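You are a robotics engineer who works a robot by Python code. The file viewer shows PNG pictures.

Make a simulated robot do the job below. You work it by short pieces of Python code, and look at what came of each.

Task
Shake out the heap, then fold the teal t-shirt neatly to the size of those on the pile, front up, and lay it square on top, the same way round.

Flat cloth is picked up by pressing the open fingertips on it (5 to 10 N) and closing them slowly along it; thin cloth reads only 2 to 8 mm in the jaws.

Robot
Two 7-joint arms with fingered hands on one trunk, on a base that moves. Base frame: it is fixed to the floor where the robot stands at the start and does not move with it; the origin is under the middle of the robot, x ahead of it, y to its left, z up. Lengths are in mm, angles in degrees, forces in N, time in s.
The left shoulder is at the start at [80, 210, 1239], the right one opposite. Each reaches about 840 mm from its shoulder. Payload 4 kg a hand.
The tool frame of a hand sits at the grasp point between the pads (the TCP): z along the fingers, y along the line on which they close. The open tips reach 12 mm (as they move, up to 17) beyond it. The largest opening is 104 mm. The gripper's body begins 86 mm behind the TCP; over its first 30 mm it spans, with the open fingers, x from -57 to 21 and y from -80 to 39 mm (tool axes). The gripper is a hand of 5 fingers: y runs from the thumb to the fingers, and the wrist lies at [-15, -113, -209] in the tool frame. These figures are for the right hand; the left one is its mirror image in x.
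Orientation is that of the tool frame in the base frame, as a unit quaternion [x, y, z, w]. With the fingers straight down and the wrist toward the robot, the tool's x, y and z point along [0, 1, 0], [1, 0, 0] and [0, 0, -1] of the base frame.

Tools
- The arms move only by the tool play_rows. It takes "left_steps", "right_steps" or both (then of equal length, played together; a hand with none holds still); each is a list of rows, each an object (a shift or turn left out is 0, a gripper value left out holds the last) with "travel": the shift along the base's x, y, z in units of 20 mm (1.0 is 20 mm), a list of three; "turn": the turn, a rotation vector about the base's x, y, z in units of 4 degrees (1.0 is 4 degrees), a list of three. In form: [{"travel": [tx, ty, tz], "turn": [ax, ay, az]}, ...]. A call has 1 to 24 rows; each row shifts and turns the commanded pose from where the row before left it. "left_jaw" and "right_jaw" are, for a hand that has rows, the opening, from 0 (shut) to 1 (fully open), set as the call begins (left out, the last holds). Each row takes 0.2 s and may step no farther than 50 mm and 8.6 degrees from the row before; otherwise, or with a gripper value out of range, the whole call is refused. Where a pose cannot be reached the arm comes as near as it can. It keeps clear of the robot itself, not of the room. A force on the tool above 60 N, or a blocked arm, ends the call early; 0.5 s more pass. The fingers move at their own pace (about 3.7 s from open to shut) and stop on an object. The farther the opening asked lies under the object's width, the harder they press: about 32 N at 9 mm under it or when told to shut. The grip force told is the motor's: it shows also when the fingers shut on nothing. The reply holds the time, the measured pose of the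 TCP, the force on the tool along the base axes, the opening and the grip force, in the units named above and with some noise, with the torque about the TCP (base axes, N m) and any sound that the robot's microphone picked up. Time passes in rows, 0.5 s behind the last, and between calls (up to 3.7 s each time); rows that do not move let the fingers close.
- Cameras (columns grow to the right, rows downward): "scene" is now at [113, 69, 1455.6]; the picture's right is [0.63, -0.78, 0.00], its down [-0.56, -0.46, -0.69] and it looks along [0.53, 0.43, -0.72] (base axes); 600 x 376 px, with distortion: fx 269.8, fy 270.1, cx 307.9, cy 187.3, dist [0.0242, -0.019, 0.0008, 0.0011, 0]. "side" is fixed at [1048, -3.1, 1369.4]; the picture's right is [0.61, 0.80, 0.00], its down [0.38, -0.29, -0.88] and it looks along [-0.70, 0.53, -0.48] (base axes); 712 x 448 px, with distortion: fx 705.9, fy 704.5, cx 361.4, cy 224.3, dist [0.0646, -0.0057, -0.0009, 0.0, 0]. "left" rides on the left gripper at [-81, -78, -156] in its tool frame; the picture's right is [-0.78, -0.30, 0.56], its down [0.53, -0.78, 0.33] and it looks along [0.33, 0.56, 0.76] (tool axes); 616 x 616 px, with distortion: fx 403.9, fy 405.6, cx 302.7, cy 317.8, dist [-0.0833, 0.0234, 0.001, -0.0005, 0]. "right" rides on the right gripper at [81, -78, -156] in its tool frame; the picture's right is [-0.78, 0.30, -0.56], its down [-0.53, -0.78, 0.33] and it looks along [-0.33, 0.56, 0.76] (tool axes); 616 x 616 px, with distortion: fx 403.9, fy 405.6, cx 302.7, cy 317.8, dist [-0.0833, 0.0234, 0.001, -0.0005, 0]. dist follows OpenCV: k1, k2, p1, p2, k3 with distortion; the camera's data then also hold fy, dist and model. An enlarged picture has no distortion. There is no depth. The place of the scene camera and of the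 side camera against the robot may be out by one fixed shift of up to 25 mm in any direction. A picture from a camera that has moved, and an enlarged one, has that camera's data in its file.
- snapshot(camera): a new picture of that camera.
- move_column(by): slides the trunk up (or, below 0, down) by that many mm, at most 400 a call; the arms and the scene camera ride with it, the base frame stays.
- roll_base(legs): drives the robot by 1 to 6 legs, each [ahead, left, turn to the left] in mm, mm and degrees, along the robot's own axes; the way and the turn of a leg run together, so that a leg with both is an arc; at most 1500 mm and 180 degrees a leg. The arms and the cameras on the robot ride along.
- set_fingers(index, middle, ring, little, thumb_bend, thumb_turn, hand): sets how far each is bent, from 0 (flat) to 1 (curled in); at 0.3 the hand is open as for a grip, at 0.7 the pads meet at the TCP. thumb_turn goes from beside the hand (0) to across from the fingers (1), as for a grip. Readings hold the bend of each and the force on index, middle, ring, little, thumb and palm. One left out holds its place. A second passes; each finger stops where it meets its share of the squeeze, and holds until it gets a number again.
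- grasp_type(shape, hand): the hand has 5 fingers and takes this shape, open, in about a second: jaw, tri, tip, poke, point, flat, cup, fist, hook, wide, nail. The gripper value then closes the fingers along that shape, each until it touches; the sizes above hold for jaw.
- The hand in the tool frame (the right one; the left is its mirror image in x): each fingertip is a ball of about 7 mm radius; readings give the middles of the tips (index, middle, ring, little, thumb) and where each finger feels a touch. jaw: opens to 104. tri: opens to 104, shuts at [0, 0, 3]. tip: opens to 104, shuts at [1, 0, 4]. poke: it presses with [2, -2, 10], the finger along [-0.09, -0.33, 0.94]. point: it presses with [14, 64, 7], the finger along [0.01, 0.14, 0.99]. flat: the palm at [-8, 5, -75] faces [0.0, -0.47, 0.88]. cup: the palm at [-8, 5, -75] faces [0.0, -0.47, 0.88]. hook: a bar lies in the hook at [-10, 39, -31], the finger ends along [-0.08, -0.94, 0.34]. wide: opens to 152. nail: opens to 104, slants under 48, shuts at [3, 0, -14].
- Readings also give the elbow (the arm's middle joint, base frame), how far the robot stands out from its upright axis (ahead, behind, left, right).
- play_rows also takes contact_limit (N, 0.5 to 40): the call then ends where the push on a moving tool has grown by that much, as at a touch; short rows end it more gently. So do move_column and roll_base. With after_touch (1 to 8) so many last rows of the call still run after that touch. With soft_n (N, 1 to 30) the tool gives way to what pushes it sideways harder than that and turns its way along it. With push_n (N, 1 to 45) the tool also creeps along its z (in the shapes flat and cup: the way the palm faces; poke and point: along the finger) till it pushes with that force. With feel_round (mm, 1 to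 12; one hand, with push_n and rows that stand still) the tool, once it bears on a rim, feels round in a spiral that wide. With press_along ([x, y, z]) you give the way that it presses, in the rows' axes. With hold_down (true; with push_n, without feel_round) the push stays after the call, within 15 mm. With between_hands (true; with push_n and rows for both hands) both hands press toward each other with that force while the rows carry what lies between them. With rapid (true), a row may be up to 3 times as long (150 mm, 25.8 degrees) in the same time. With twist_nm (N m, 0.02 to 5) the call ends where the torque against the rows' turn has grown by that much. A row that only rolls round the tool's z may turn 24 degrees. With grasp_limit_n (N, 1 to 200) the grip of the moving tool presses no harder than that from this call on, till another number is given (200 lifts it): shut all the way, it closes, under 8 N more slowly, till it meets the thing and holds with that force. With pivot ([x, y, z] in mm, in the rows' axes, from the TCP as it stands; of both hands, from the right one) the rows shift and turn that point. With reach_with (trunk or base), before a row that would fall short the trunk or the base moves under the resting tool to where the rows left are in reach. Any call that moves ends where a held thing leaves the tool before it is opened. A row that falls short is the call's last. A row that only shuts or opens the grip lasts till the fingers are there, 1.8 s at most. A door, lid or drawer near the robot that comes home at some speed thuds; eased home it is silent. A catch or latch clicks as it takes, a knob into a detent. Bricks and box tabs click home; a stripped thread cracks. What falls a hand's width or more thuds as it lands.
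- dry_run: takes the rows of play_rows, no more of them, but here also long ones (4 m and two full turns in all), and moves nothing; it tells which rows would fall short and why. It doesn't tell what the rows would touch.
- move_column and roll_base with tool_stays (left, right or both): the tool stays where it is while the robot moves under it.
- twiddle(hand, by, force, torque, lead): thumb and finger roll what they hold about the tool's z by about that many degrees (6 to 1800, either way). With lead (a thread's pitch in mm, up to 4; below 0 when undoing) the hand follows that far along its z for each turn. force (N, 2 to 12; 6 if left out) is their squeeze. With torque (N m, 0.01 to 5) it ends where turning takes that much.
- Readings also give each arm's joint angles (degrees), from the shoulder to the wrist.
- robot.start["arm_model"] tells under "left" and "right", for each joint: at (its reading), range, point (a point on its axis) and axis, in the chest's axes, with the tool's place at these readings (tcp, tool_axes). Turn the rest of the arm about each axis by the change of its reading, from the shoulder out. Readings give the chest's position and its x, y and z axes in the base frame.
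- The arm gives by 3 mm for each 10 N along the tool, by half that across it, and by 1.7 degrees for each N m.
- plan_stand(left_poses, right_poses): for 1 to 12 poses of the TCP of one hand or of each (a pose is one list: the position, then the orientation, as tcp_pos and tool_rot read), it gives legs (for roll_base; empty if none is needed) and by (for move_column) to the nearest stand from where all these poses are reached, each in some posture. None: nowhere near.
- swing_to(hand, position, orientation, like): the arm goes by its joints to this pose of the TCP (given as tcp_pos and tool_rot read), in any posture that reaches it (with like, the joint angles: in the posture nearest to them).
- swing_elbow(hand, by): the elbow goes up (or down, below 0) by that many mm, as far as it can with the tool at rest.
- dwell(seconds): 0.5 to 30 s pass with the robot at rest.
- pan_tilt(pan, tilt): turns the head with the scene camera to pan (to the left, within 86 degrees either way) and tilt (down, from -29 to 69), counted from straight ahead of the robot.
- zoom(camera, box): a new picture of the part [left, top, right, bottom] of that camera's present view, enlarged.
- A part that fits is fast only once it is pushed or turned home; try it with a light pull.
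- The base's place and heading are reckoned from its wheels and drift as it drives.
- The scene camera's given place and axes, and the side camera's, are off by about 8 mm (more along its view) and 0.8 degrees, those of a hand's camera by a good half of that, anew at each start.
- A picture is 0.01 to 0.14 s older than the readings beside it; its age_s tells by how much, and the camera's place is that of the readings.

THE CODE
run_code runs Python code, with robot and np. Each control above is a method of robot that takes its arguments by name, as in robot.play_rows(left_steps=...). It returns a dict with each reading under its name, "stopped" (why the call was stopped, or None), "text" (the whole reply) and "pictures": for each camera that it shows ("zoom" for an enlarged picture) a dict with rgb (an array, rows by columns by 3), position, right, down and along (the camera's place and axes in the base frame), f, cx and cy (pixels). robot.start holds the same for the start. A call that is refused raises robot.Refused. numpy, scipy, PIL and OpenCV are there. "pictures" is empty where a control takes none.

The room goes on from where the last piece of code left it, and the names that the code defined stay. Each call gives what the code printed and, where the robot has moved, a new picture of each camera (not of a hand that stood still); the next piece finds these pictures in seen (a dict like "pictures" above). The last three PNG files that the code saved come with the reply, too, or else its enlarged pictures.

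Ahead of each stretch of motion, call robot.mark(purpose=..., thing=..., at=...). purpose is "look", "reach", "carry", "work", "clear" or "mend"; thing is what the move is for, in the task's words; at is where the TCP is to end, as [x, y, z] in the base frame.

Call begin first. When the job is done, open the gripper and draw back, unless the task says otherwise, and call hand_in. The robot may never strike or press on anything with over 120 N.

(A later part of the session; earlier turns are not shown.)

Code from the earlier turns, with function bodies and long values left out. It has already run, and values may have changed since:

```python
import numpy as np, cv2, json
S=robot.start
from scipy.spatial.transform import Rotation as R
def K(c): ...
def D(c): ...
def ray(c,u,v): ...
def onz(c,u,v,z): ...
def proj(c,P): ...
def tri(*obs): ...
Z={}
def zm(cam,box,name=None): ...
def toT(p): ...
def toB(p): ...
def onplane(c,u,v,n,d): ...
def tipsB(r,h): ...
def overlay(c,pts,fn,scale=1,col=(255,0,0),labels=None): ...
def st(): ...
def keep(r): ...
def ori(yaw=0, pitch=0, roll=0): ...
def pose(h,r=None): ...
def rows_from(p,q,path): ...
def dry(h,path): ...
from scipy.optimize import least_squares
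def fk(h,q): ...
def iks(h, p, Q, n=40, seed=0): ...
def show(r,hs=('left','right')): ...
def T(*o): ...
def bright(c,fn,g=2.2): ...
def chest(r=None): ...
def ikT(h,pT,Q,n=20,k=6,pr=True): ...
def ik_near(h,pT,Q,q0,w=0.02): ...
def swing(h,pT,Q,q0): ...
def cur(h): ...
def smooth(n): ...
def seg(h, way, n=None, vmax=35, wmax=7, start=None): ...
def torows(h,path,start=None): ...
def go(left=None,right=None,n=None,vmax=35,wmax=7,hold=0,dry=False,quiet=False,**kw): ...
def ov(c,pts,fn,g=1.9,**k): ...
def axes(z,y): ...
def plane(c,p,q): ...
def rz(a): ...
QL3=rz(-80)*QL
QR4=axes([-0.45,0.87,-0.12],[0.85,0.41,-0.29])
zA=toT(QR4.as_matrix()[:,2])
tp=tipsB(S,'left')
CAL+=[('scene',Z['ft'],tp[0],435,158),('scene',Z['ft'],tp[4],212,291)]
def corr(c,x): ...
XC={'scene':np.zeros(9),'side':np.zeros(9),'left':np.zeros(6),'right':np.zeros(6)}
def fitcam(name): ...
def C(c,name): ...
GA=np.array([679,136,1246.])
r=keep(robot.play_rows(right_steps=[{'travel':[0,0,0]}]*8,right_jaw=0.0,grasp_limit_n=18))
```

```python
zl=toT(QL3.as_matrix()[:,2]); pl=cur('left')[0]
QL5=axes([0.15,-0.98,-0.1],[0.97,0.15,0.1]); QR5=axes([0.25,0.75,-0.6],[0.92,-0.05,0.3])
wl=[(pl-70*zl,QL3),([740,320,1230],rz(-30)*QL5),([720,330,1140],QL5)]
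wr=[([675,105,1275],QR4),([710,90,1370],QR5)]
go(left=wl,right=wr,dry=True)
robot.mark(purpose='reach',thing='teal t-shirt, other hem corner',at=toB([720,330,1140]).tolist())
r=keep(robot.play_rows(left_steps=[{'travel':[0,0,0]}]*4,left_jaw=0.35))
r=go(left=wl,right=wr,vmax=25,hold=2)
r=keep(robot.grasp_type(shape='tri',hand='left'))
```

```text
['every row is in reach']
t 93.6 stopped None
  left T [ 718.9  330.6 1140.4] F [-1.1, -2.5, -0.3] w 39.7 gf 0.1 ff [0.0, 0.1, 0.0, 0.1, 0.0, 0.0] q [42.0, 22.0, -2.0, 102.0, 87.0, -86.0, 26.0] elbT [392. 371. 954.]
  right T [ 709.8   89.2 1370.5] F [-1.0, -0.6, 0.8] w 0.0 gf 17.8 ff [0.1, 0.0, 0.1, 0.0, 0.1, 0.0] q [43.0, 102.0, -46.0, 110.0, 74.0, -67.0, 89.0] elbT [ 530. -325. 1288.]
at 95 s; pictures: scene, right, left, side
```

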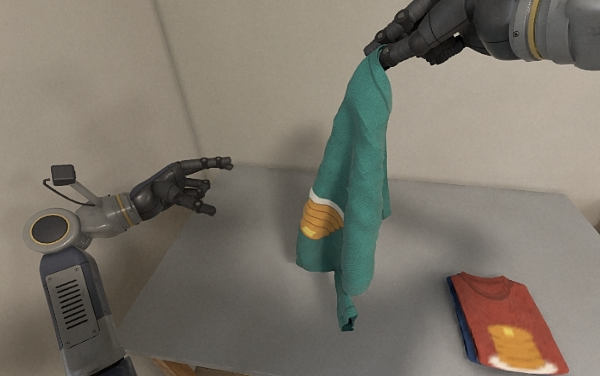

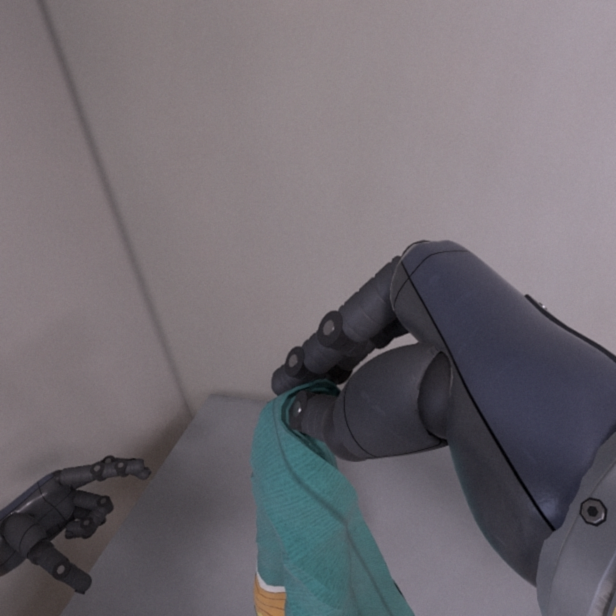

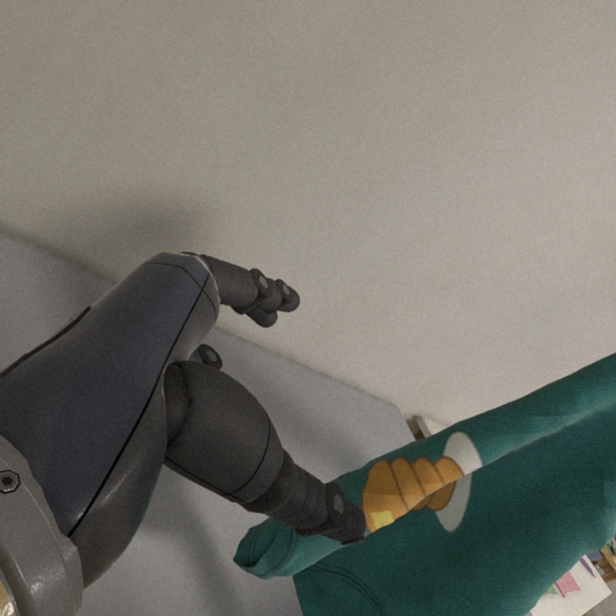

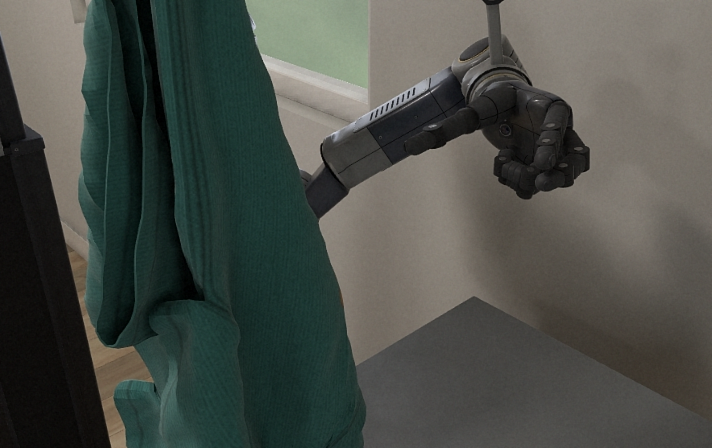

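```python
P8=dict(seen); show(st()); print(st()['right_fingertips'])
bright(zm('scene',[270,30,440,340],'s12'),'a.png',1.4); bright(zm('side',[60,180,280,400],'d12'),'b.png',2.4); bright(zm('scene',[320,30,420,130],'s13'),'c.png',1.4)
o,d=ray(P8['side'],112,346)
for t in (380,420,460,500): print(toT(o+t*d).round(),proj(C(P8['scene'],'scene'),o+t*d).round())
```

```text
t 94.9 stopped None
  left T [ 718.9  330.6 1140.4] F [-0.9, -2.6, -0.5] w 94.8 gf 0.1 ff [0.1, 0.0, 0.1, 0.0, 0.0, 0.0] q [42.0, 22.0, -2.0, 102.0, 87.0, -86.0, 26.0] elbT [392. 371. 954.]
  right T [ 709.7   89.2 1370.4] F [-0.9, -0.6, 0.8] w 0.0 gf 17.9 ff [0.0, 0.0, 0.0, 0.1, 0.1, 0.0] q [43.0, 102.0, -46.0, 110.0, 74.0, -67.0, 89.0] elbT [ 530. -325. 1288.]
[[8.9, -1.6, 2.8], [-10.2, 3.2, 5.0], [-25.7, -4.6, -65.0], [-37.1, -5.9, -69.8], [-2.0, -9.0, 2.7]]
[ 751.    4. 1148.] [[405. 188.]]
[ 721.   15. 1124.] [[397. 210.]]
[ 690.   25. 1101.] [[390. 232.]]
[ 659.   36. 1078.] [[382. 255.]]
at 97 s; pictures: a.png, b.png, c.png
```

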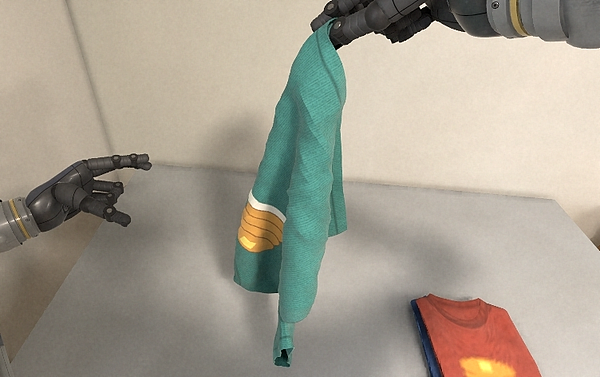

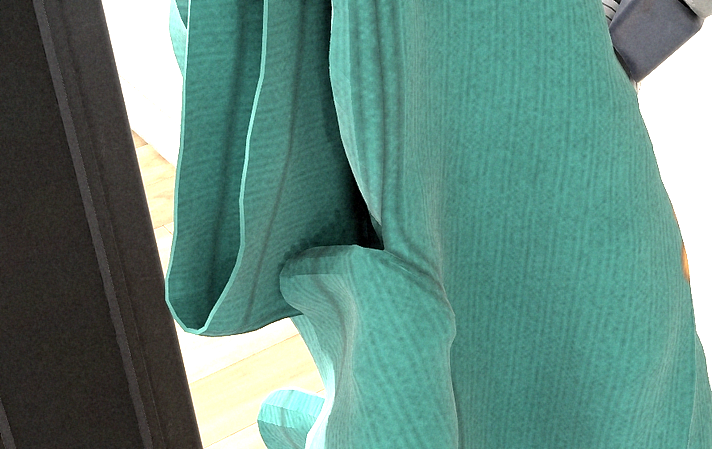

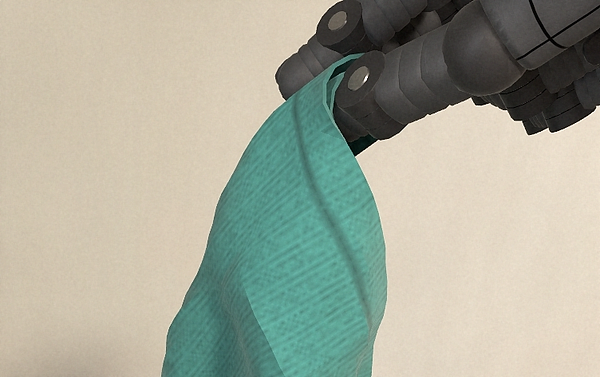

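```python
def rollT(a): return R.from_rotvec(toB([np.radians(a),0,0]))
print(toT(cur('right')[1].as_matrix().T).round(2))
for p,Q in [([690,130,1310],rz(-25)*rollT(25)*ori(0,30)),([740,60,1200],ori(-45,25)),([760,30,1170],ori(-60,20)),([860,-40,950],ori(-50,10))]:
    print(p); ikT('right',p,Q,n=10,k=2)
wr=[([690,130,1310],rz(-25)*rollT(25)*ori(0,30)),([740,60,1200],ori(-45,25))]
go(right=wr,dry=True)
go(right=wr+[([860,-40,950],ori(-50,10))],dry=True)
```

```text
[[-0.21  0.65  0.73]
 [ 0.95 -0.05  0.32]
 [ 0.25  0.76 -0.61]]
[690, 130, 1310]
right 17 [-71.0, 71.0, 12.0, 99.0, -81.0, -98.0, 35.0] [ 409.  150. 1124.]
right 11 [-65.0, 70.0, 5.0, 99.0, -75.0, -104.0, 37.0] [ 440.  135. 1119.]
[740, 60, 1200]
right 22 [-85.0, 83.0, 59.0, 85.0, 57.0, 75.0, -136.0] [ 334.  182. 1191.]
right 13 [-62.0, 64.0, 21.0, 85.0, -91.0, -102.0, 36.0] [ 440.  120. 1092.]
[760, 30, 1170]
right 6 [-54.0, 66.0, 22.0, 75.0, 89.0, 109.0, -133.0] [ 473.  107. 1101.]
right 1 [-49.0, 65.0, 13.0, 75.0, -84.0, -114.0, 47.0] [ 492.   88. 1093.]
[860, -40, 950]
right 43 [-52.0, 58.0, 61.0, 68.0, 96.0, 68.0, -129.0] [ 461.   93. 1071.]
right 36 [-43.0, 49.0, 38.0, 68.0, -68.0, -79.0, 54.0] [ 473.   42. 1030.]
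["right hand would fall short: row 7, 8, 9, 10, 11, 12, 13, 14, 15 (row 7: the arm would meet the robot's body; short by 3.0 mm and 2.0 degrees; another posture of the arm reaches the last pose; with reach_with the robot looks for a place from which the rows are in reach)"]
["right hand would fall short: row 8, 9, 10, 11, 12, 13 (row 8: the arm would meet the robot's body; short by 10.0 mm and 6.0 degrees; another posture of the arm reaches the last pose; with reach_with the robot looks for a place from which the rows are in reach)"]
at 97 s; pictures: scene, side
```

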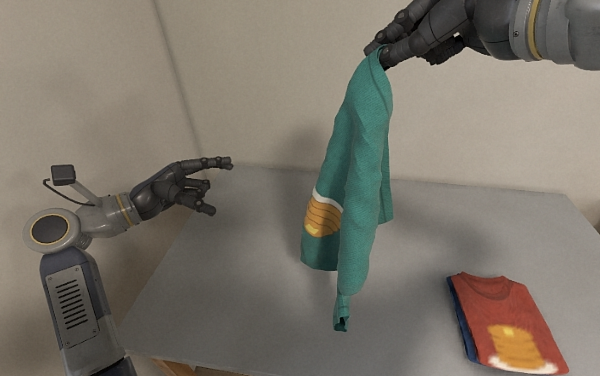

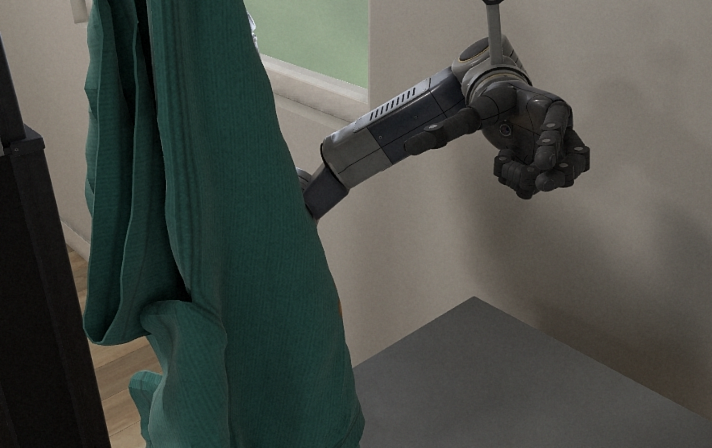

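```python
wr=[([680,100,1320],rollT(35)*ori(0,25)),([750,80,1170],rz(-12)*rollT(10)*ori(0,25))]
wr2=[([840,50,1000],ori(-20,20)),([920,20,890],ori(-20,20))]
go(right=wr,dry=True); go(right=wr+wr2,dry=True)
wl=[([660,330,1080],rollT(-30)*ori(-20,15))]
go(left=wl,right=wr,dry=True)
```

```text
['every row is in reach']
['every row is in reach']
['every row is in reach']
at 97 s; pictures: scene, side
```

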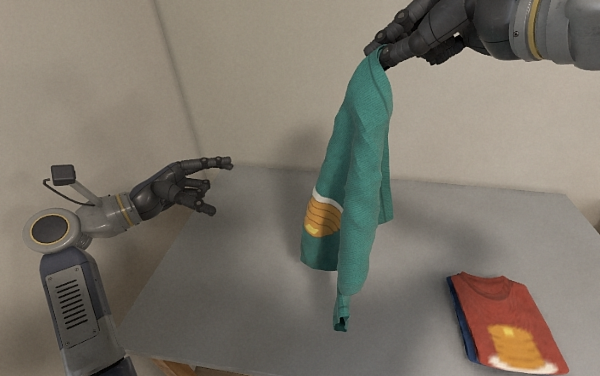

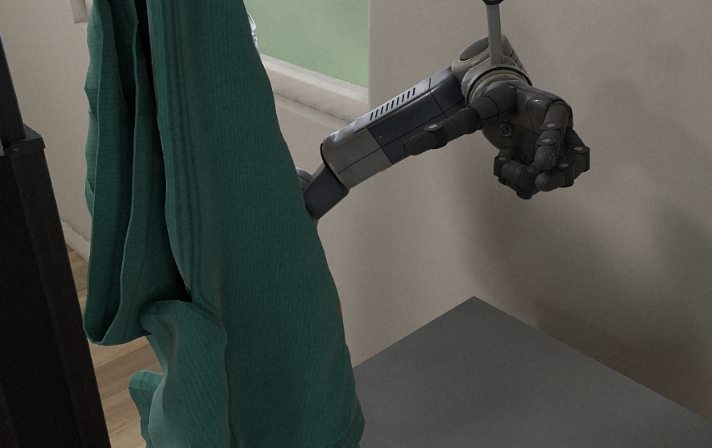

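```python
robot.mark(purpose='work',thing='bring the free hem corner of the teal t-shirt to the left hand',at=toB([840,50,1000]).tolist())
r=go(left=wl,right=wr+wr2[:1],vmax=28,left_jaw=0.4)
bright(zm('scene',[250,140,480,330]),'a.png',1.3)
```

```text
t 101.3 stopped None
  left T [ 659.9  329.4 1080.2] F [2.1, -1.4, -0.2] w 41.0 gf 0.2 ff [0.0, 0.0, 0.1, 0.1, 0.0, 0.1] q [48.0, 19.0, -7.0, 122.0, 68.0, -99.0, -7.0] elbT [372. 368. 949.]
  right T [840.1  51.  998.6] F [1.1, -0.7, 0.4] w 0.0 gf 17.7 ff [0.1, 0.1, 0.0, 0.0, 0.0, 0.0] q [11.0, 89.0, -106.0, 87.0, 33.0, -86.0, 107.0] elbT [ 614. -187. 1240.]
at 102 s; pictures: scene, right, left, side, a.png
```

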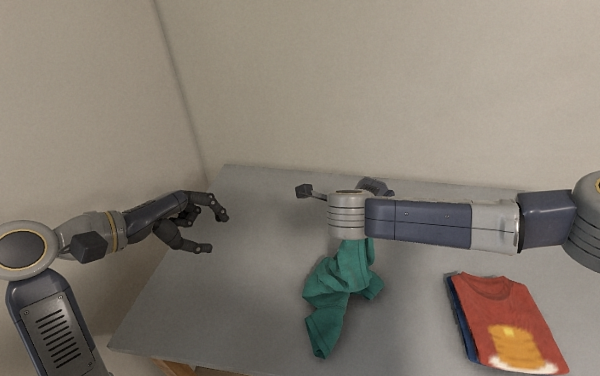

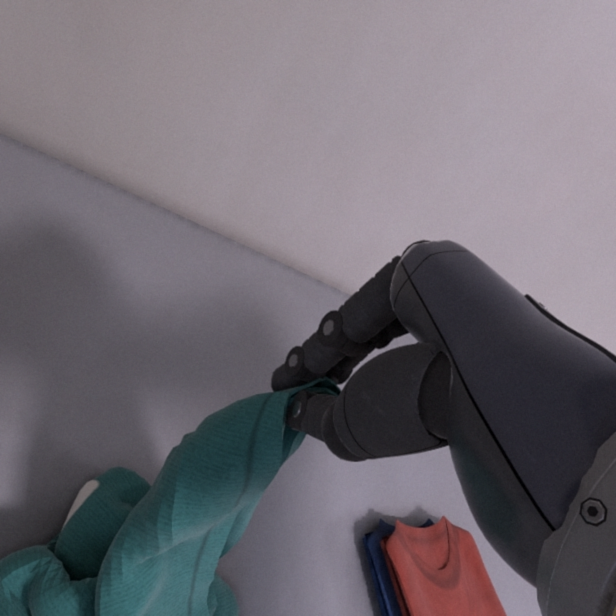

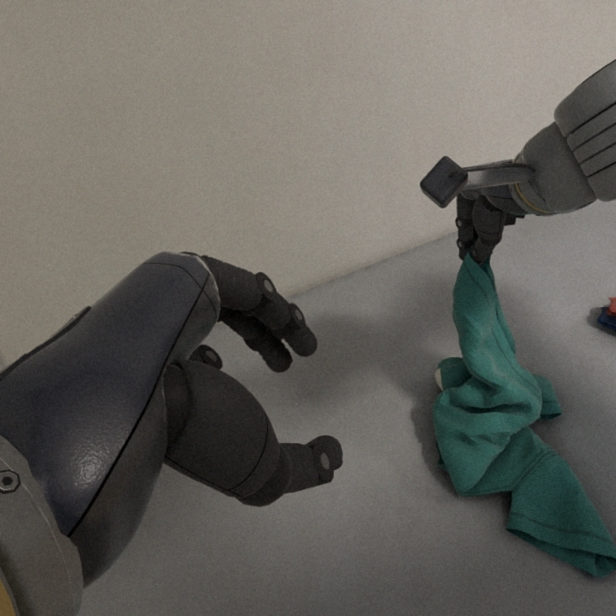

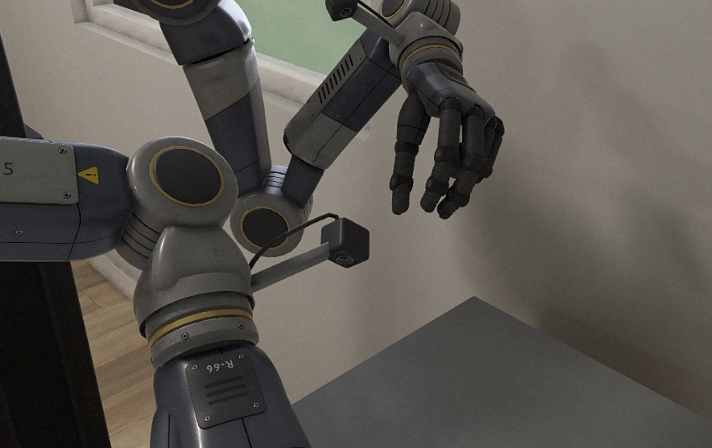

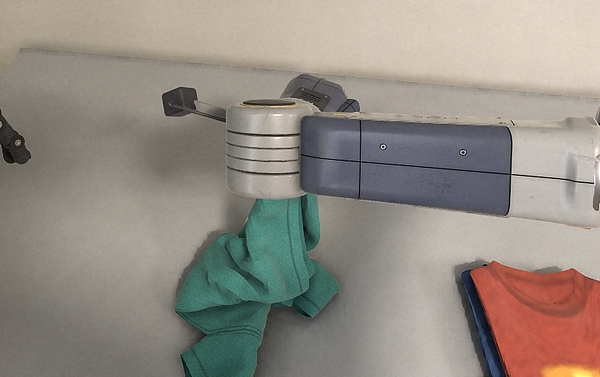

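```python
P9=dict(seen)
bright(zm('scene',[300,235,395,320],'s14'),'a.png',1.8); bright(zm('left',[430,300,600,470],'l14'),'b.png',2.2)
```

```text
at 102 s; pictures: a.png, b.png
```

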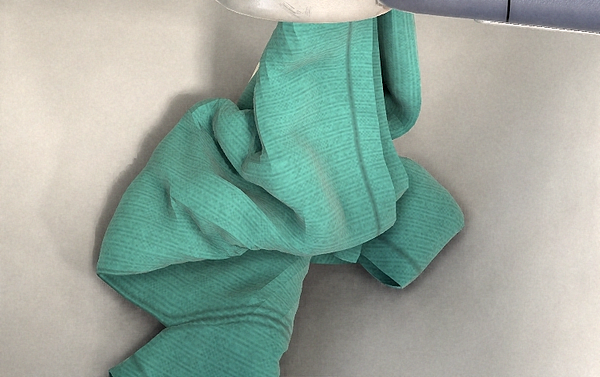

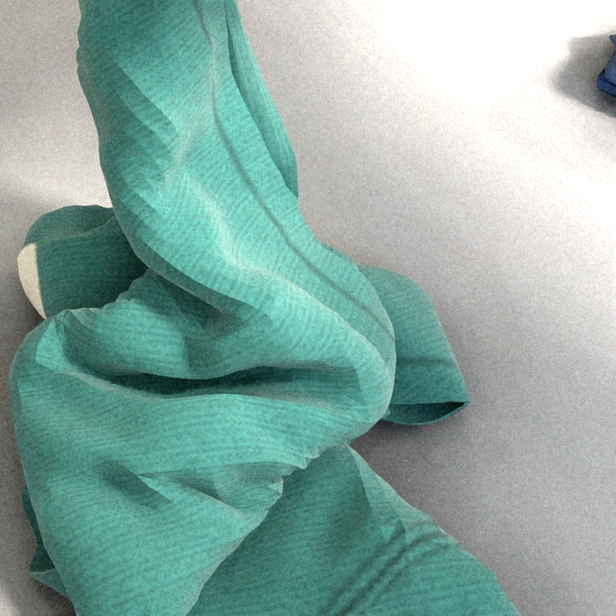

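```python
sc=C(Z['s14'],'scene')
print('fold',T((sc,378,232),(Z['l14'],395,365)))
print('sleeve tip',T((sc,403,288),(Z['l14'],468,403)))
print('small edge',toT(onz(sc,358,262,803)))
print('hem mid',T((sc,360,150),(Z['l14'],290,240)))
bright(zm('scene',[335,270,375,305],'s15'),'a.png',2.2); bright(zm('right',[150,480,290,616],'r15'),'b.png',2.2)
```

```text
fold ([746.2, 28.8, 820.0], [2.5, 2.5])
sleeve tip ([726.5, 13.0, 805.4], [0.5, 0.5])
small edge [738.97703279  37.53954919 803.        ]
hem mid ([778.2, 43.1, 857.5], [2.0, 2.0])
at 102 s; pictures: a.png, b.png
```

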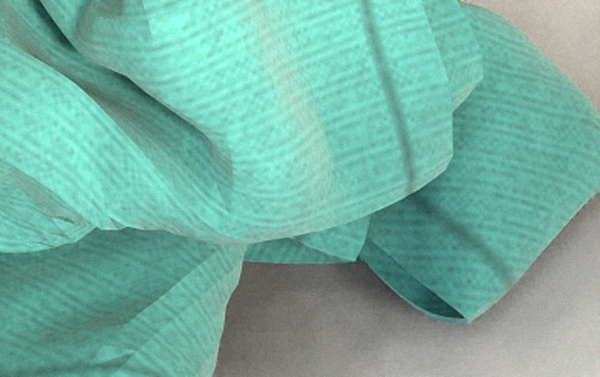

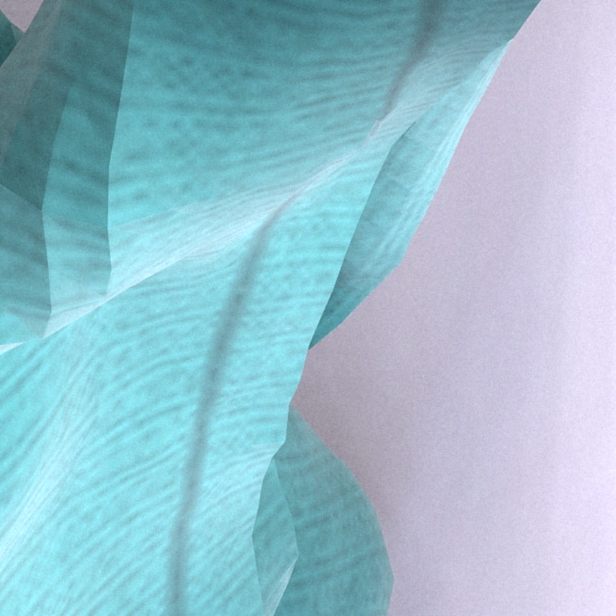

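```python
robot.mark(purpose='work',thing='bring the free hem corner of the teal t-shirt to the left hand',at=toB([990,10,985]).tolist())
r=keep(robot.swing_elbow(hand='right',by=-200)); show(r,('right',))
wr=[([910,35,1045],ori(-15,28)),([990,10,985],ori(-10,38))]
go(right=wr,dry=True)
r=go(right=wr,vmax=25)
bright(zm('scene',[290,190,430,340],'s16'),'a.png',1.6)
```

```text
t 103.2 stopped None
  right T [839.6  51.1 999.9] F [0.9, -1.0, 0.6] w 0.0 gf 18.4 ff [0.0, 0.0, 0.1, 0.0, 0.1, 0.0] q [7.0, 52.0, -63.0, 87.0, -9.0, -94.0, 70.0] elbT [ 550. -159. 1048.]
['every row is in reach']
t 106.0 stopped None
  right T [990.4   9.2 984.6] F [-1.1, -4.4, -0.1] w 0.0 gf 18.8 ff [0.0, 0.1, 0.1, 0.1, 0.0, 0.0] q [12.0, 55.0, -66.0, 61.0, -22.0, -54.0, 77.0] elbT [ 557. -178. 1062.]
at 106 s; pictures: scene, right, side, a.png
```

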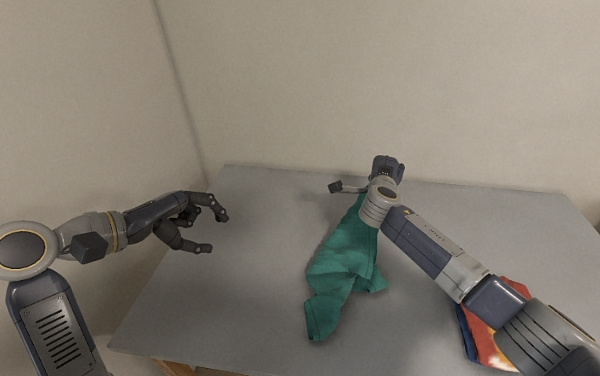

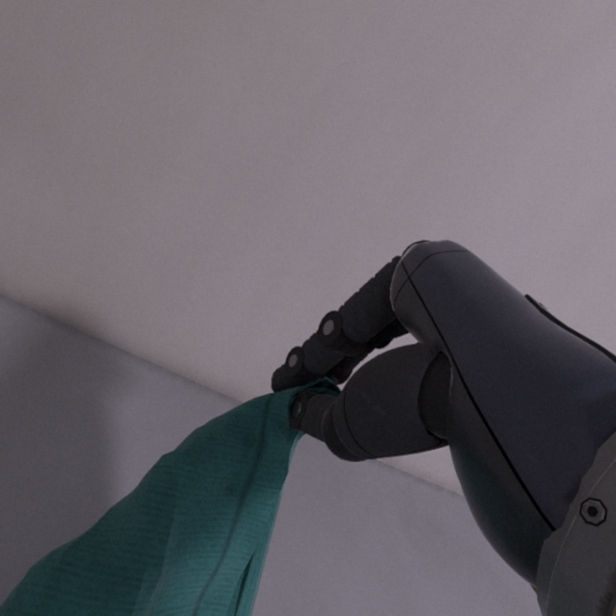

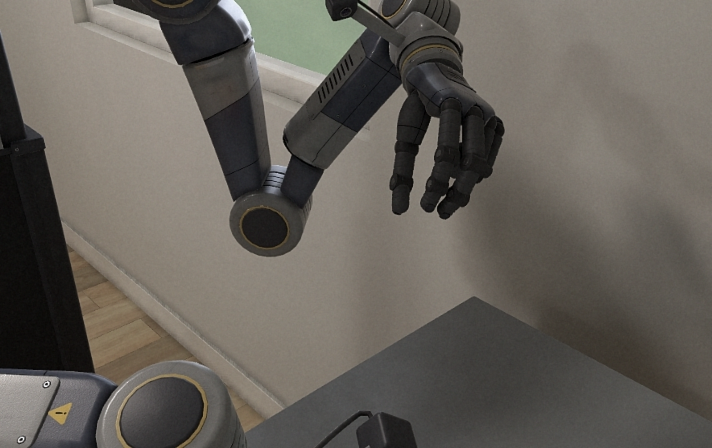

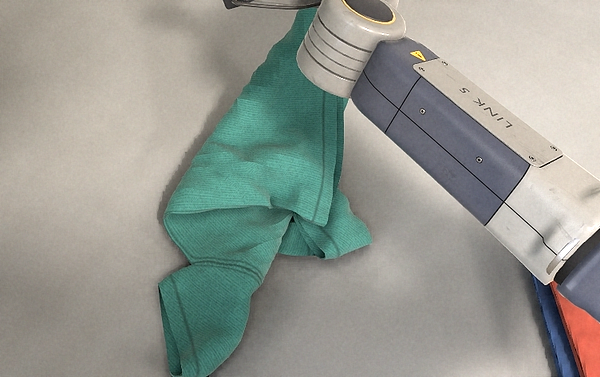

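```python
bright(zm('scene',[335,250,395,300],'s17'),'a.png',1.8); bright(zm('left',[440,310,580,450],'l17'),'b.png',2.2)
```

```text
at 106 s; pictures: a.png, b.png
```

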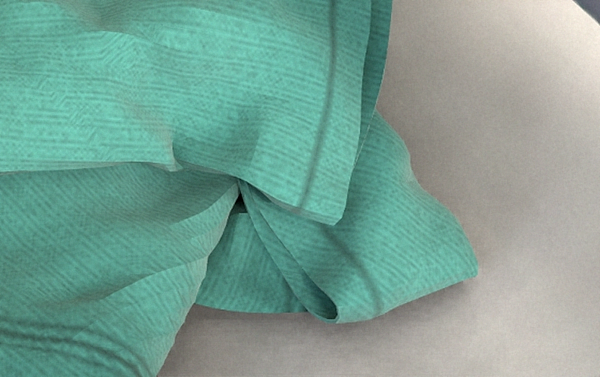

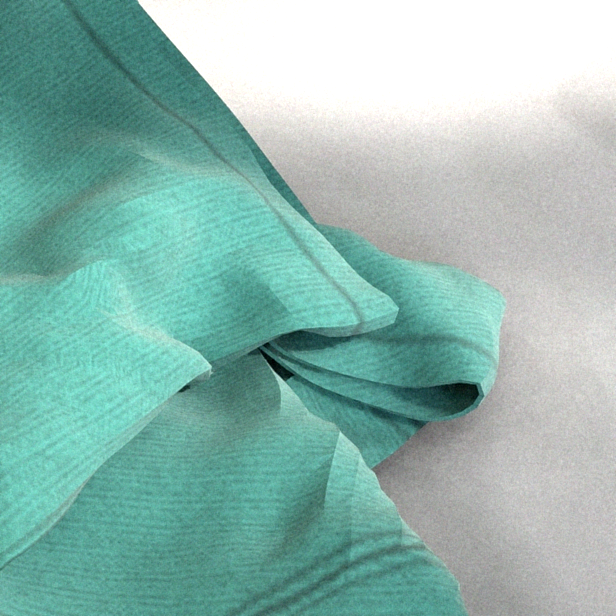

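```python
sc=C(Z['s17'],'scene')
print('B',T((sc,341,219),(Z['l17'],397,310)))
print('stitch',T((sc,304,207),(Z['l17'],361,322)))
print('kink',T((sc,177,167),(Z['l17'],212,370)))
print('stitch up',T((sc,326,120),(Z['l17'],285,222)))
print('sleeve loop',T((sc,338,320),(Z['l17'],481,392)))
print('dark',T((sc,240,182),(Z['l17'],263,347)))
for Q in (ori(-30,20),ori(-20,45),ori(-20,70)):
    ikT('left',[770,45,840],Q,n=10,k=2)
```

```text
B ([771.0, 15.5, 825.9], [0.0, 0.0])
stitch ([772.8, 27.9, 826.8], [0.2, 0.2])
kink ([786.1, 70.5, 820.1], [0.2, 0.2])
stitch up ([805.3, 21.3, 836.4], [2.9, 2.9])
sleeve loop ([740.7, 15.7, 816.4], [1.0, 1.0])
dark ([787.6, 48.1, 815.0], [0.5, 0.5])
left 62 [8.0, 16.0, -45.0, 85.0, 2.0, -39.0, 11.0] [390. 330. 947.]
left 62 [-5.0, 14.0, -28.0, 85.0, 2.0, -40.0, 5.0] [377. 311. 944.]
left 69 [31.0, 7.0, -74.0, 78.0, 93.0, 22.0, -82.0] [339. 338. 941.]
left 69 [-0.0, 3.0, -37.0, 78.0, 87.0, 17.0, -82.0] [323. 318. 939.]
left 51 [13.0, 13.0, -68.0, 53.0, 46.0, 55.0, -28.0] [377. 338. 946.]
left 51 [-24.0, 7.0, -14.0, 53.0, 24.0, 50.0, -20.0] [341. 303. 940.]
at 106 s; pictures: none, as the robot has not moved
```

```python
QB=ori(-20,35)
wl=[([660,220,950],ori(-20,28)),([752,48,858],QB)]
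go(left=wl+[([792,34,829],QB)],dry=True)
robot.mark(purpose='reach',thing='teal t-shirt, other hem corner',at=toB([792,34,829]).tolist())
r=go(left=wl,vmax=25,left_jaw=0.36)
pts=np.vstack([tipsB(st(),'left')[[0,1,4]],toB([[771,15.5,826],[773,28,827],[792,34,829]])])
ov(zm('left',[230,300,430,500],'l18'),pts,'a.png',2.0); ov(C(zm('scene',[315,250,405,320],'s18'),'scene'),pts,'b.png',1.6)
```

```text
['every row is in reach']
t 110.8 stopped None
  left T [752.4  47.1 858.7] F [-2.2, -0.2, -2.2] w 37.8 gf 0.1 ff [0.1, 0.0, 0.0, 0.1, 0.1, 0.0] q [69.0, -20.0, -86.0, 89.0, -12.0, -16.0, -8.0] elbT [267. 219. 958.]
at 111 s; pictures: scene, left, side, a.png, b.png
```

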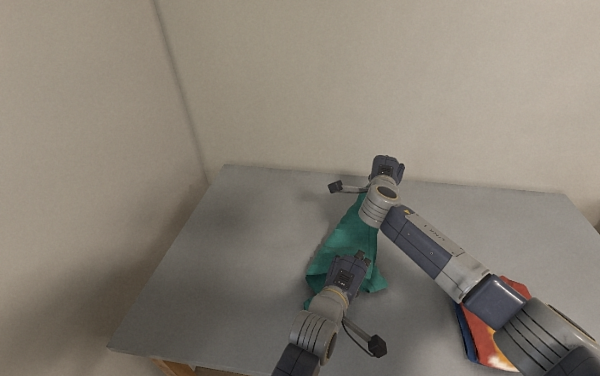

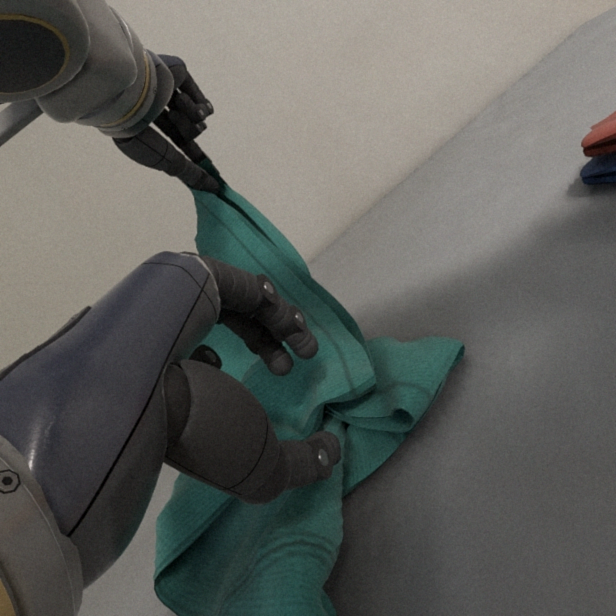

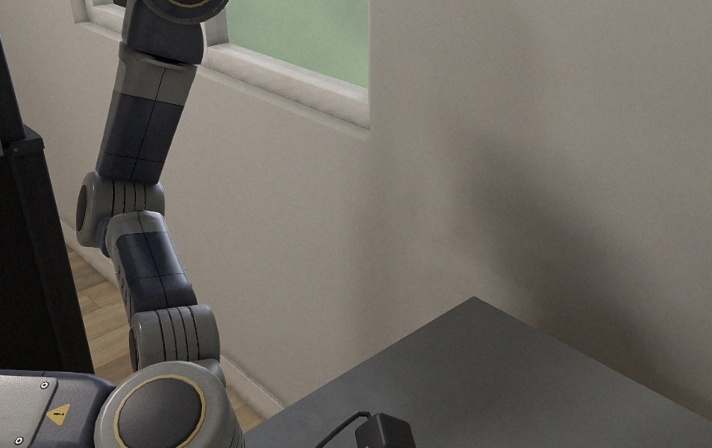

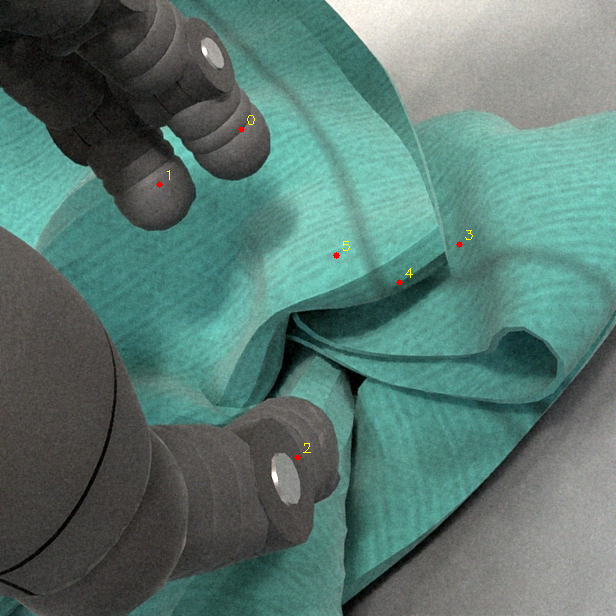

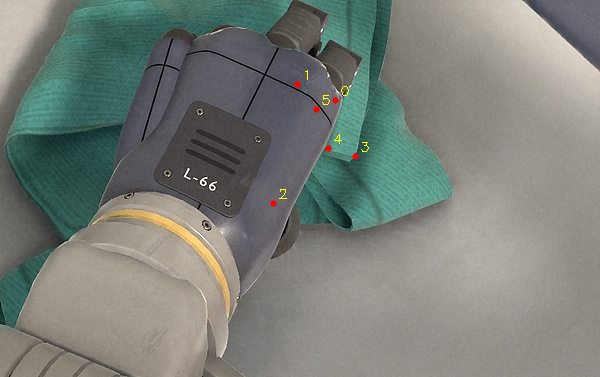

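```python
QB=ori(-5,40)
r=go(left=[([766,22,847],QB),([778,26,838],QB),([790,32,835],QB)],vmax=8,wmax=4)
bright(zm('left',[230,300,430,500]),'a.png',2.0)
```

```text
t 113.9 stopped None
  left T [790.6  32.  835. ] F [-3.3, -2.1, -2.1] w 37.8 gf 0.1 ff [0.0, 0.0, 0.1, 0.1, 0.0, 0.1] q [86.0, -45.0, -76.0, 70.0, -29.0, 12.0, -18.0] elbT [ 289.   94. 1030.]
at 114 s; pictures: scene, left, side, a.png
```

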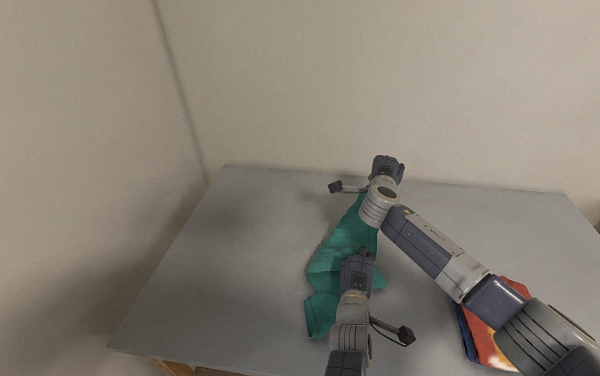

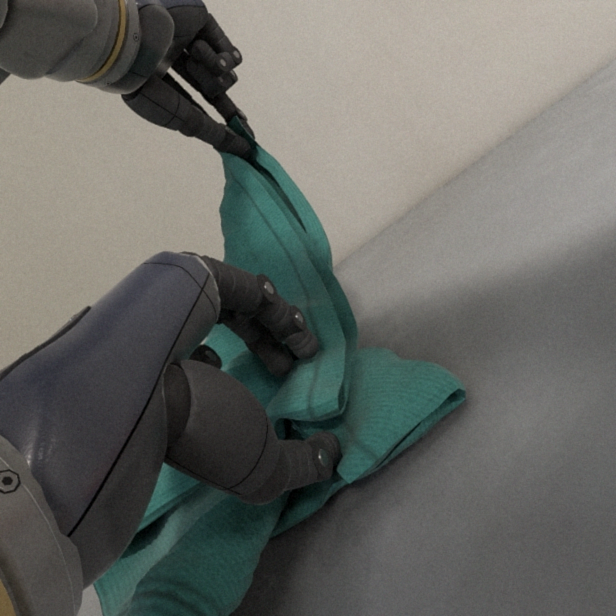

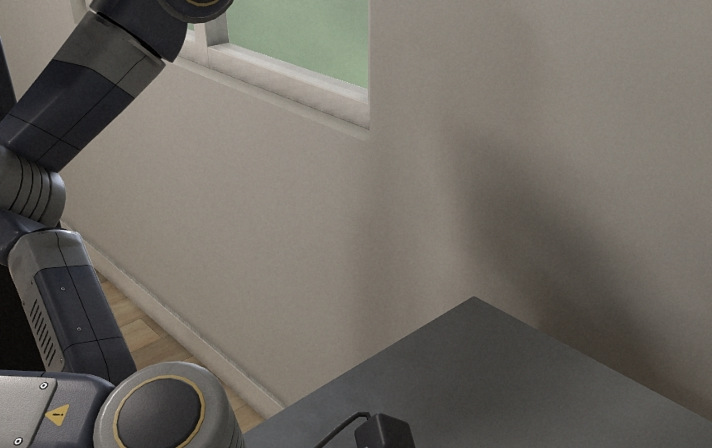

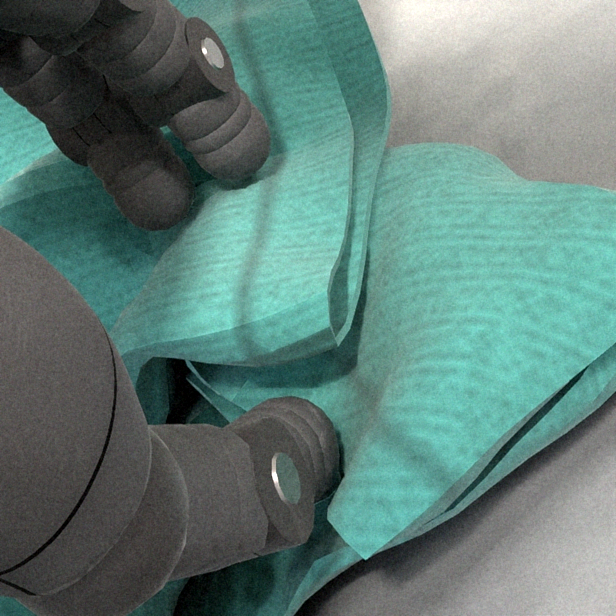

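```python
rows=[{'travel':(toB([0.4,0,1.2])/20).tolist()}]*4+[{'travel':[0,0,0]}]*4
r=keep(robot.play_rows(left_steps=rows,left_jaw=0.0,grasp_limit_n=18)); show(r,('left',)); print(r['left_fingertips'])
bright(zm('left',[230,300,430,500]),'a.png',2.0)
```

```text
t 116.1 stopped None
  left T [791.6  32.3 838.9] F [-2.6, -1.3, -4.6] w 0.0 gf 18.4 ff [0.0, 0.0, 0.0, 0.0, 0.0, 0.0] q [86.0, -45.0, -76.0, 71.0, -29.0, 11.0, -18.0] elbT [ 289.   93. 1031.]
[[-9.7, 3.1, 3.4], [9.0, 4.2, 4.4], [25.8, -6.4, -56.4], [37.5, -9.0, -61.9], [-0.2, -9.9, 3.7]]
at 117 s; pictures: scene, left, side, a.png
```

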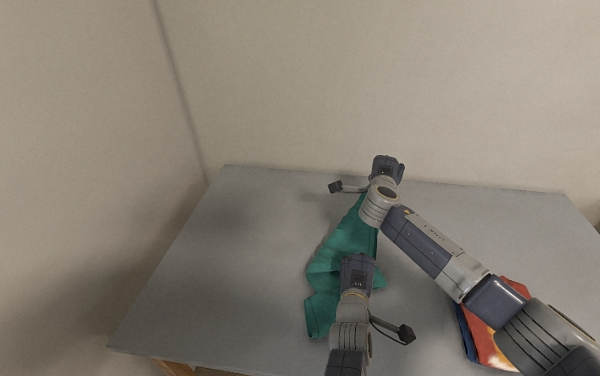

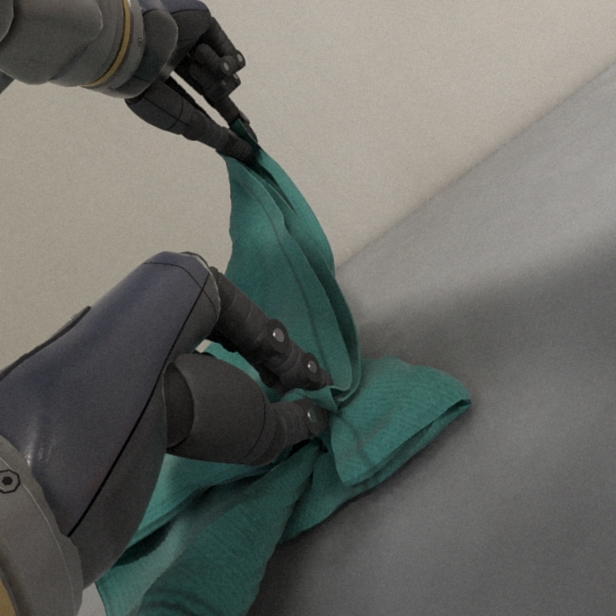

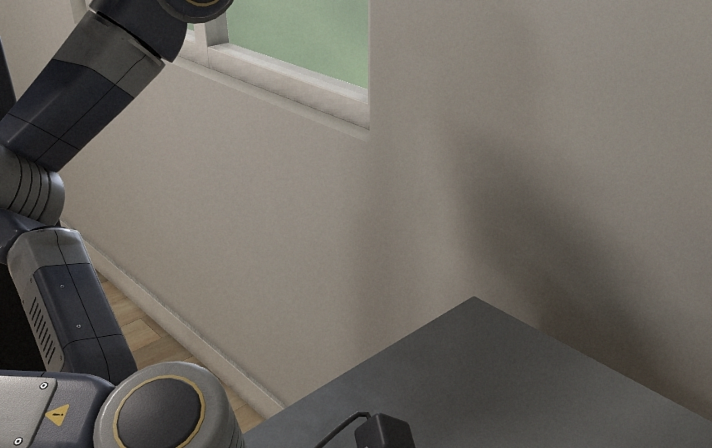

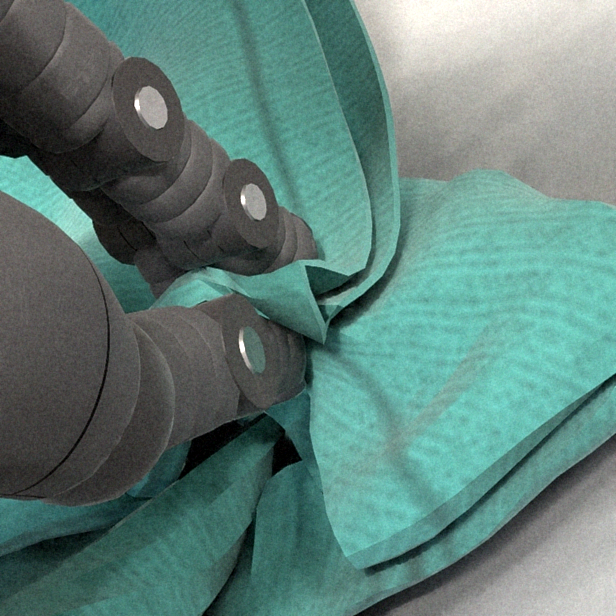

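```python
QLh=axes([0.45,-0.75,-0.45],[0.85,0.35,0.35]); QRh=axes([0.45,0.75,-0.45],[0.85,-0.35,0.35])
wl=[([790,60,920],ori(-12,35)),([770,160,1060],rollT(-20)*ori(-20,30))]
wr=[([960,-10,1030],ori(-5,36)),([890,-40,1120],rollT(15)*ori(10,30))]
go(left=wl,right=wr,dry=True)
robot.mark(purpose='work',thing='shake out the teal t-shirt',at=toB([740,225,1330]).tolist())
r=go(left=wl,right=wr,vmax=28)
bright(zm('left',[230,300,430,500]),'a.png',2.0)
```

```text
['left hand would fall short: row 10 (row 10: joint 1 at its end (1 is at the shoulder); short by 10.0 mm and 1.0 degrees; another posture of the arm reaches the last pose; with reach_with the robot looks for a place from which the rows are in reach)']
t 119.7 stopped None
  left T [ 771.5  152.  1050.6] F [-0.1, -0.5, -2.1] w 0.0 gf 18.0 ff [0.1, 0.0, 0.0, 0.0, 0.0, 0.1] q [106.0, -47.0, -91.0, 117.0, 15.0, -69.0, -45.0] elbT [ 364.   93. 1033.]
  right T [ 889.6  -40.8 1120.3] F [-0.4, -1.8, -0.5] w 0.0 gf 18.2 ff [0.1, 0.1, 0.0, 0.1, 0.0, 0.0] q [43.0, 61.0, -64.0, 97.0, 31.0, -52.0, 44.0] elbT [ 498. -303. 1084.]
at 121 s; pictures: scene, right, left, side, a.png
```

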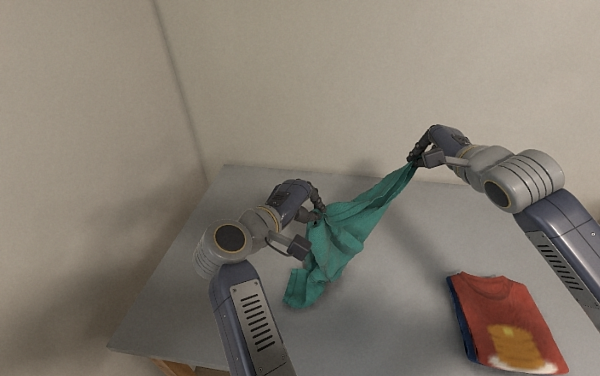

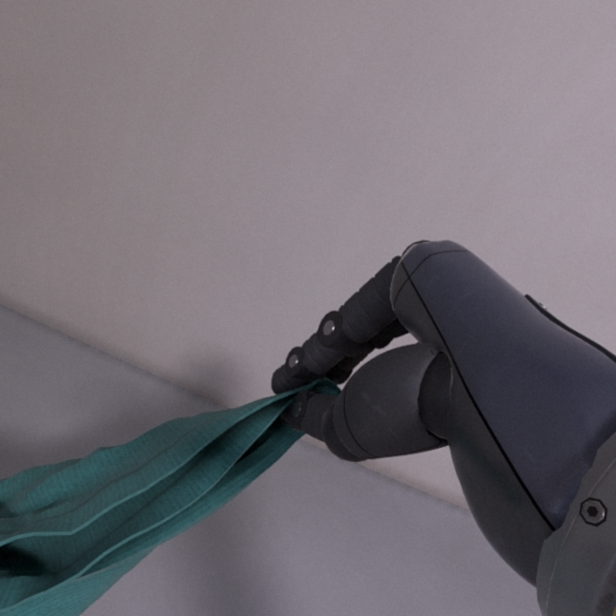

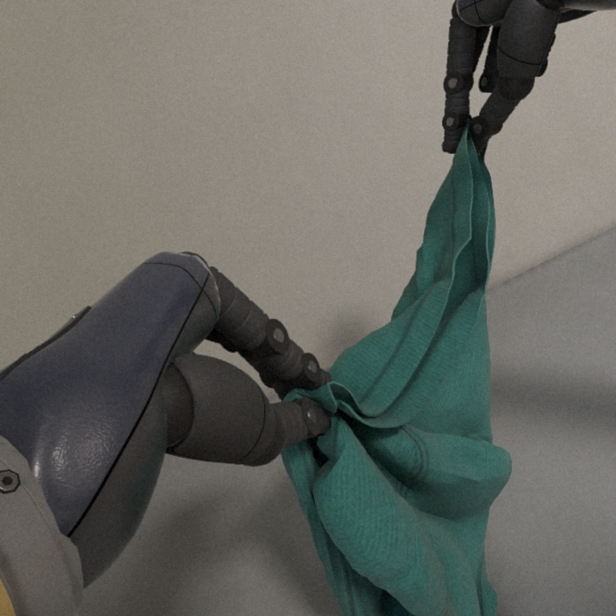

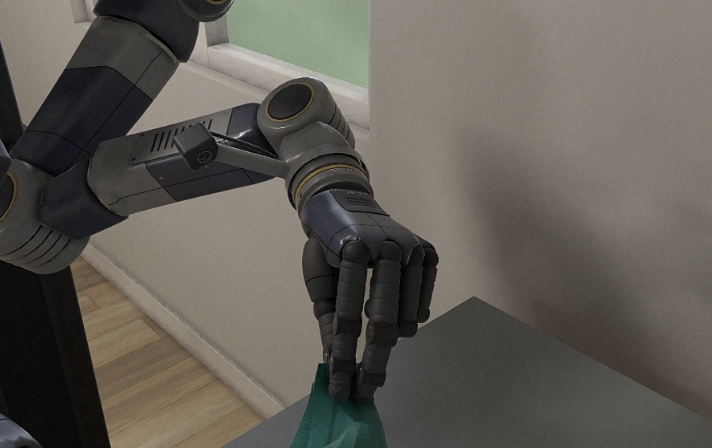

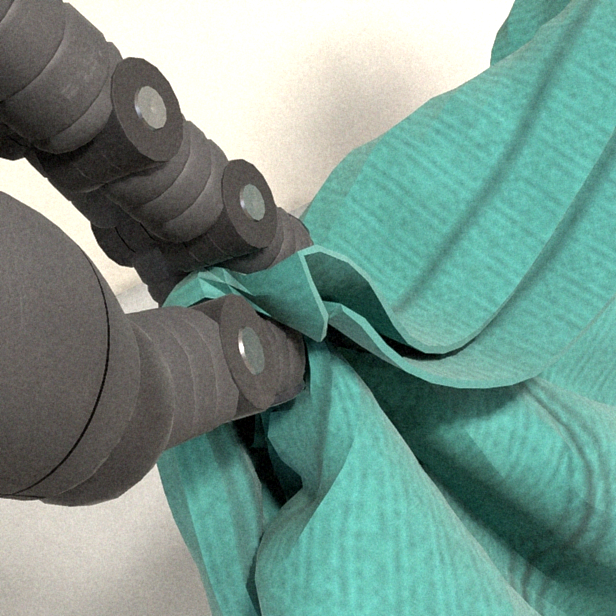

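```python
show(st())
QL6=axes([0.4,-0.88,-0.2],[0.9,0.42,0.0])
pl=np.array([765,80,930.]); pr=np.array([800,25,1180.]); print(np.linalg.norm(pl-pr))
s=ikT('left',pl,QL6,n=16,k=8)
go(left=[(pl,QL6)],right=[(pr,ori(0,28))],dry=True)
q0=np.array(st()['left_joint angles']); c,Rc=chest()
for q1 in ([80,25,-70,90,70,-60,-10],[95,20,-90,90,60,-50,-10]):
    q1,e,el=ik_near('left',pl,QL6,q1); print(q1.round(),el.round())
    for u in np.linspace(0,1,7):
        p,M,pts=fk('left',q0+u*(q1-q0)); P=toT(Rc.apply(p)+c); print('  ',P.round(),round(np.linalg.norm(P-cur('right')[0])),round(np.linalg.norm(P-pr)))
```

```text
t 119.7 stopped None
  left T [ 771.5  152.  1050.6] F [-0.1, -0.5, -2.1] w 0.0 gf 18.0 ff [0.1, 0.0, 0.0, 0.0, 0.0, 0.1] q [106.0, -47.0, -91.0, 117.0, 15.0, -69.0, -45.0] elbT [ 364.   93. 1033.]
  right T [ 889.6  -40.8 1120.3] F [-0.4, -1.8, -0.5] w 0.0 gf 18.2 ff [0.1, 0.1, 0.0, 0.1, 0.0, 0.0] q [43.0, 61.0, -64.0, 97.0, 31.0, -52.0, 44.0] elbT [ 498. -303. 1084.]
258.36021365527625
left 55 [-1.0, -3.0, -16.0, 92.0, 49.0, -14.0, 32.0] [289. 311. 941.]
left 55 [-6.0, -3.0, -12.0, 92.0, 49.0, -14.0, 33.0] [289. 312. 941.]
left 54 [-53.0, -3.0, 33.0, 92.0, 44.0, -12.0, 40.0] [294. 325. 941.]
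left 16 [34.0, 64.0, -131.0, 92.0, -50.0, -53.0, -150.0] [ 542.  472. 1121.]
left 8 [58.0, -9.0, -68.0, 92.0, -123.0, 20.0, -164.0] [279. 270. 944.]
left 7 [88.0, 8.0, -114.0, 92.0, -157.0, 9.0, -112.0] [306. 355. 944.]
left 0 [107.0, 5.0, -129.0, 92.0, -141.0, 10.0, -133.0] [297. 336. 942.]
['every row is in reach']
[ 74. -20. -72.  92.  59. -30.   2.] [275. 207. 959.]
   [ 770.  150. 1051.] 236 182
   [ 770.  118. 1033.] 217 176
   [ 767.   92. 1014.] 210 182
   [763.  75. 994.] 213 196
   [761.  68. 973.] 224 215
   [761.  69. 952.] 239 236
   [765.  80. 930.] 258 258
[ 106.    5. -128.   92.   39.  -11.   48.] [298. 336. 942.]
   [ 770.  150. 1051.] 236 182
   [ 789.  134. 1054.] 213 167
   [ 799.  114. 1048.] 193 159
   [ 800.   93. 1033.] 183 162
   [ 794.   78. 1007.] 189 181
   [782.  72. 972.] 215 214
   [765.  80. 930.] 258 258
at 121 s; pictures: scene, side
```

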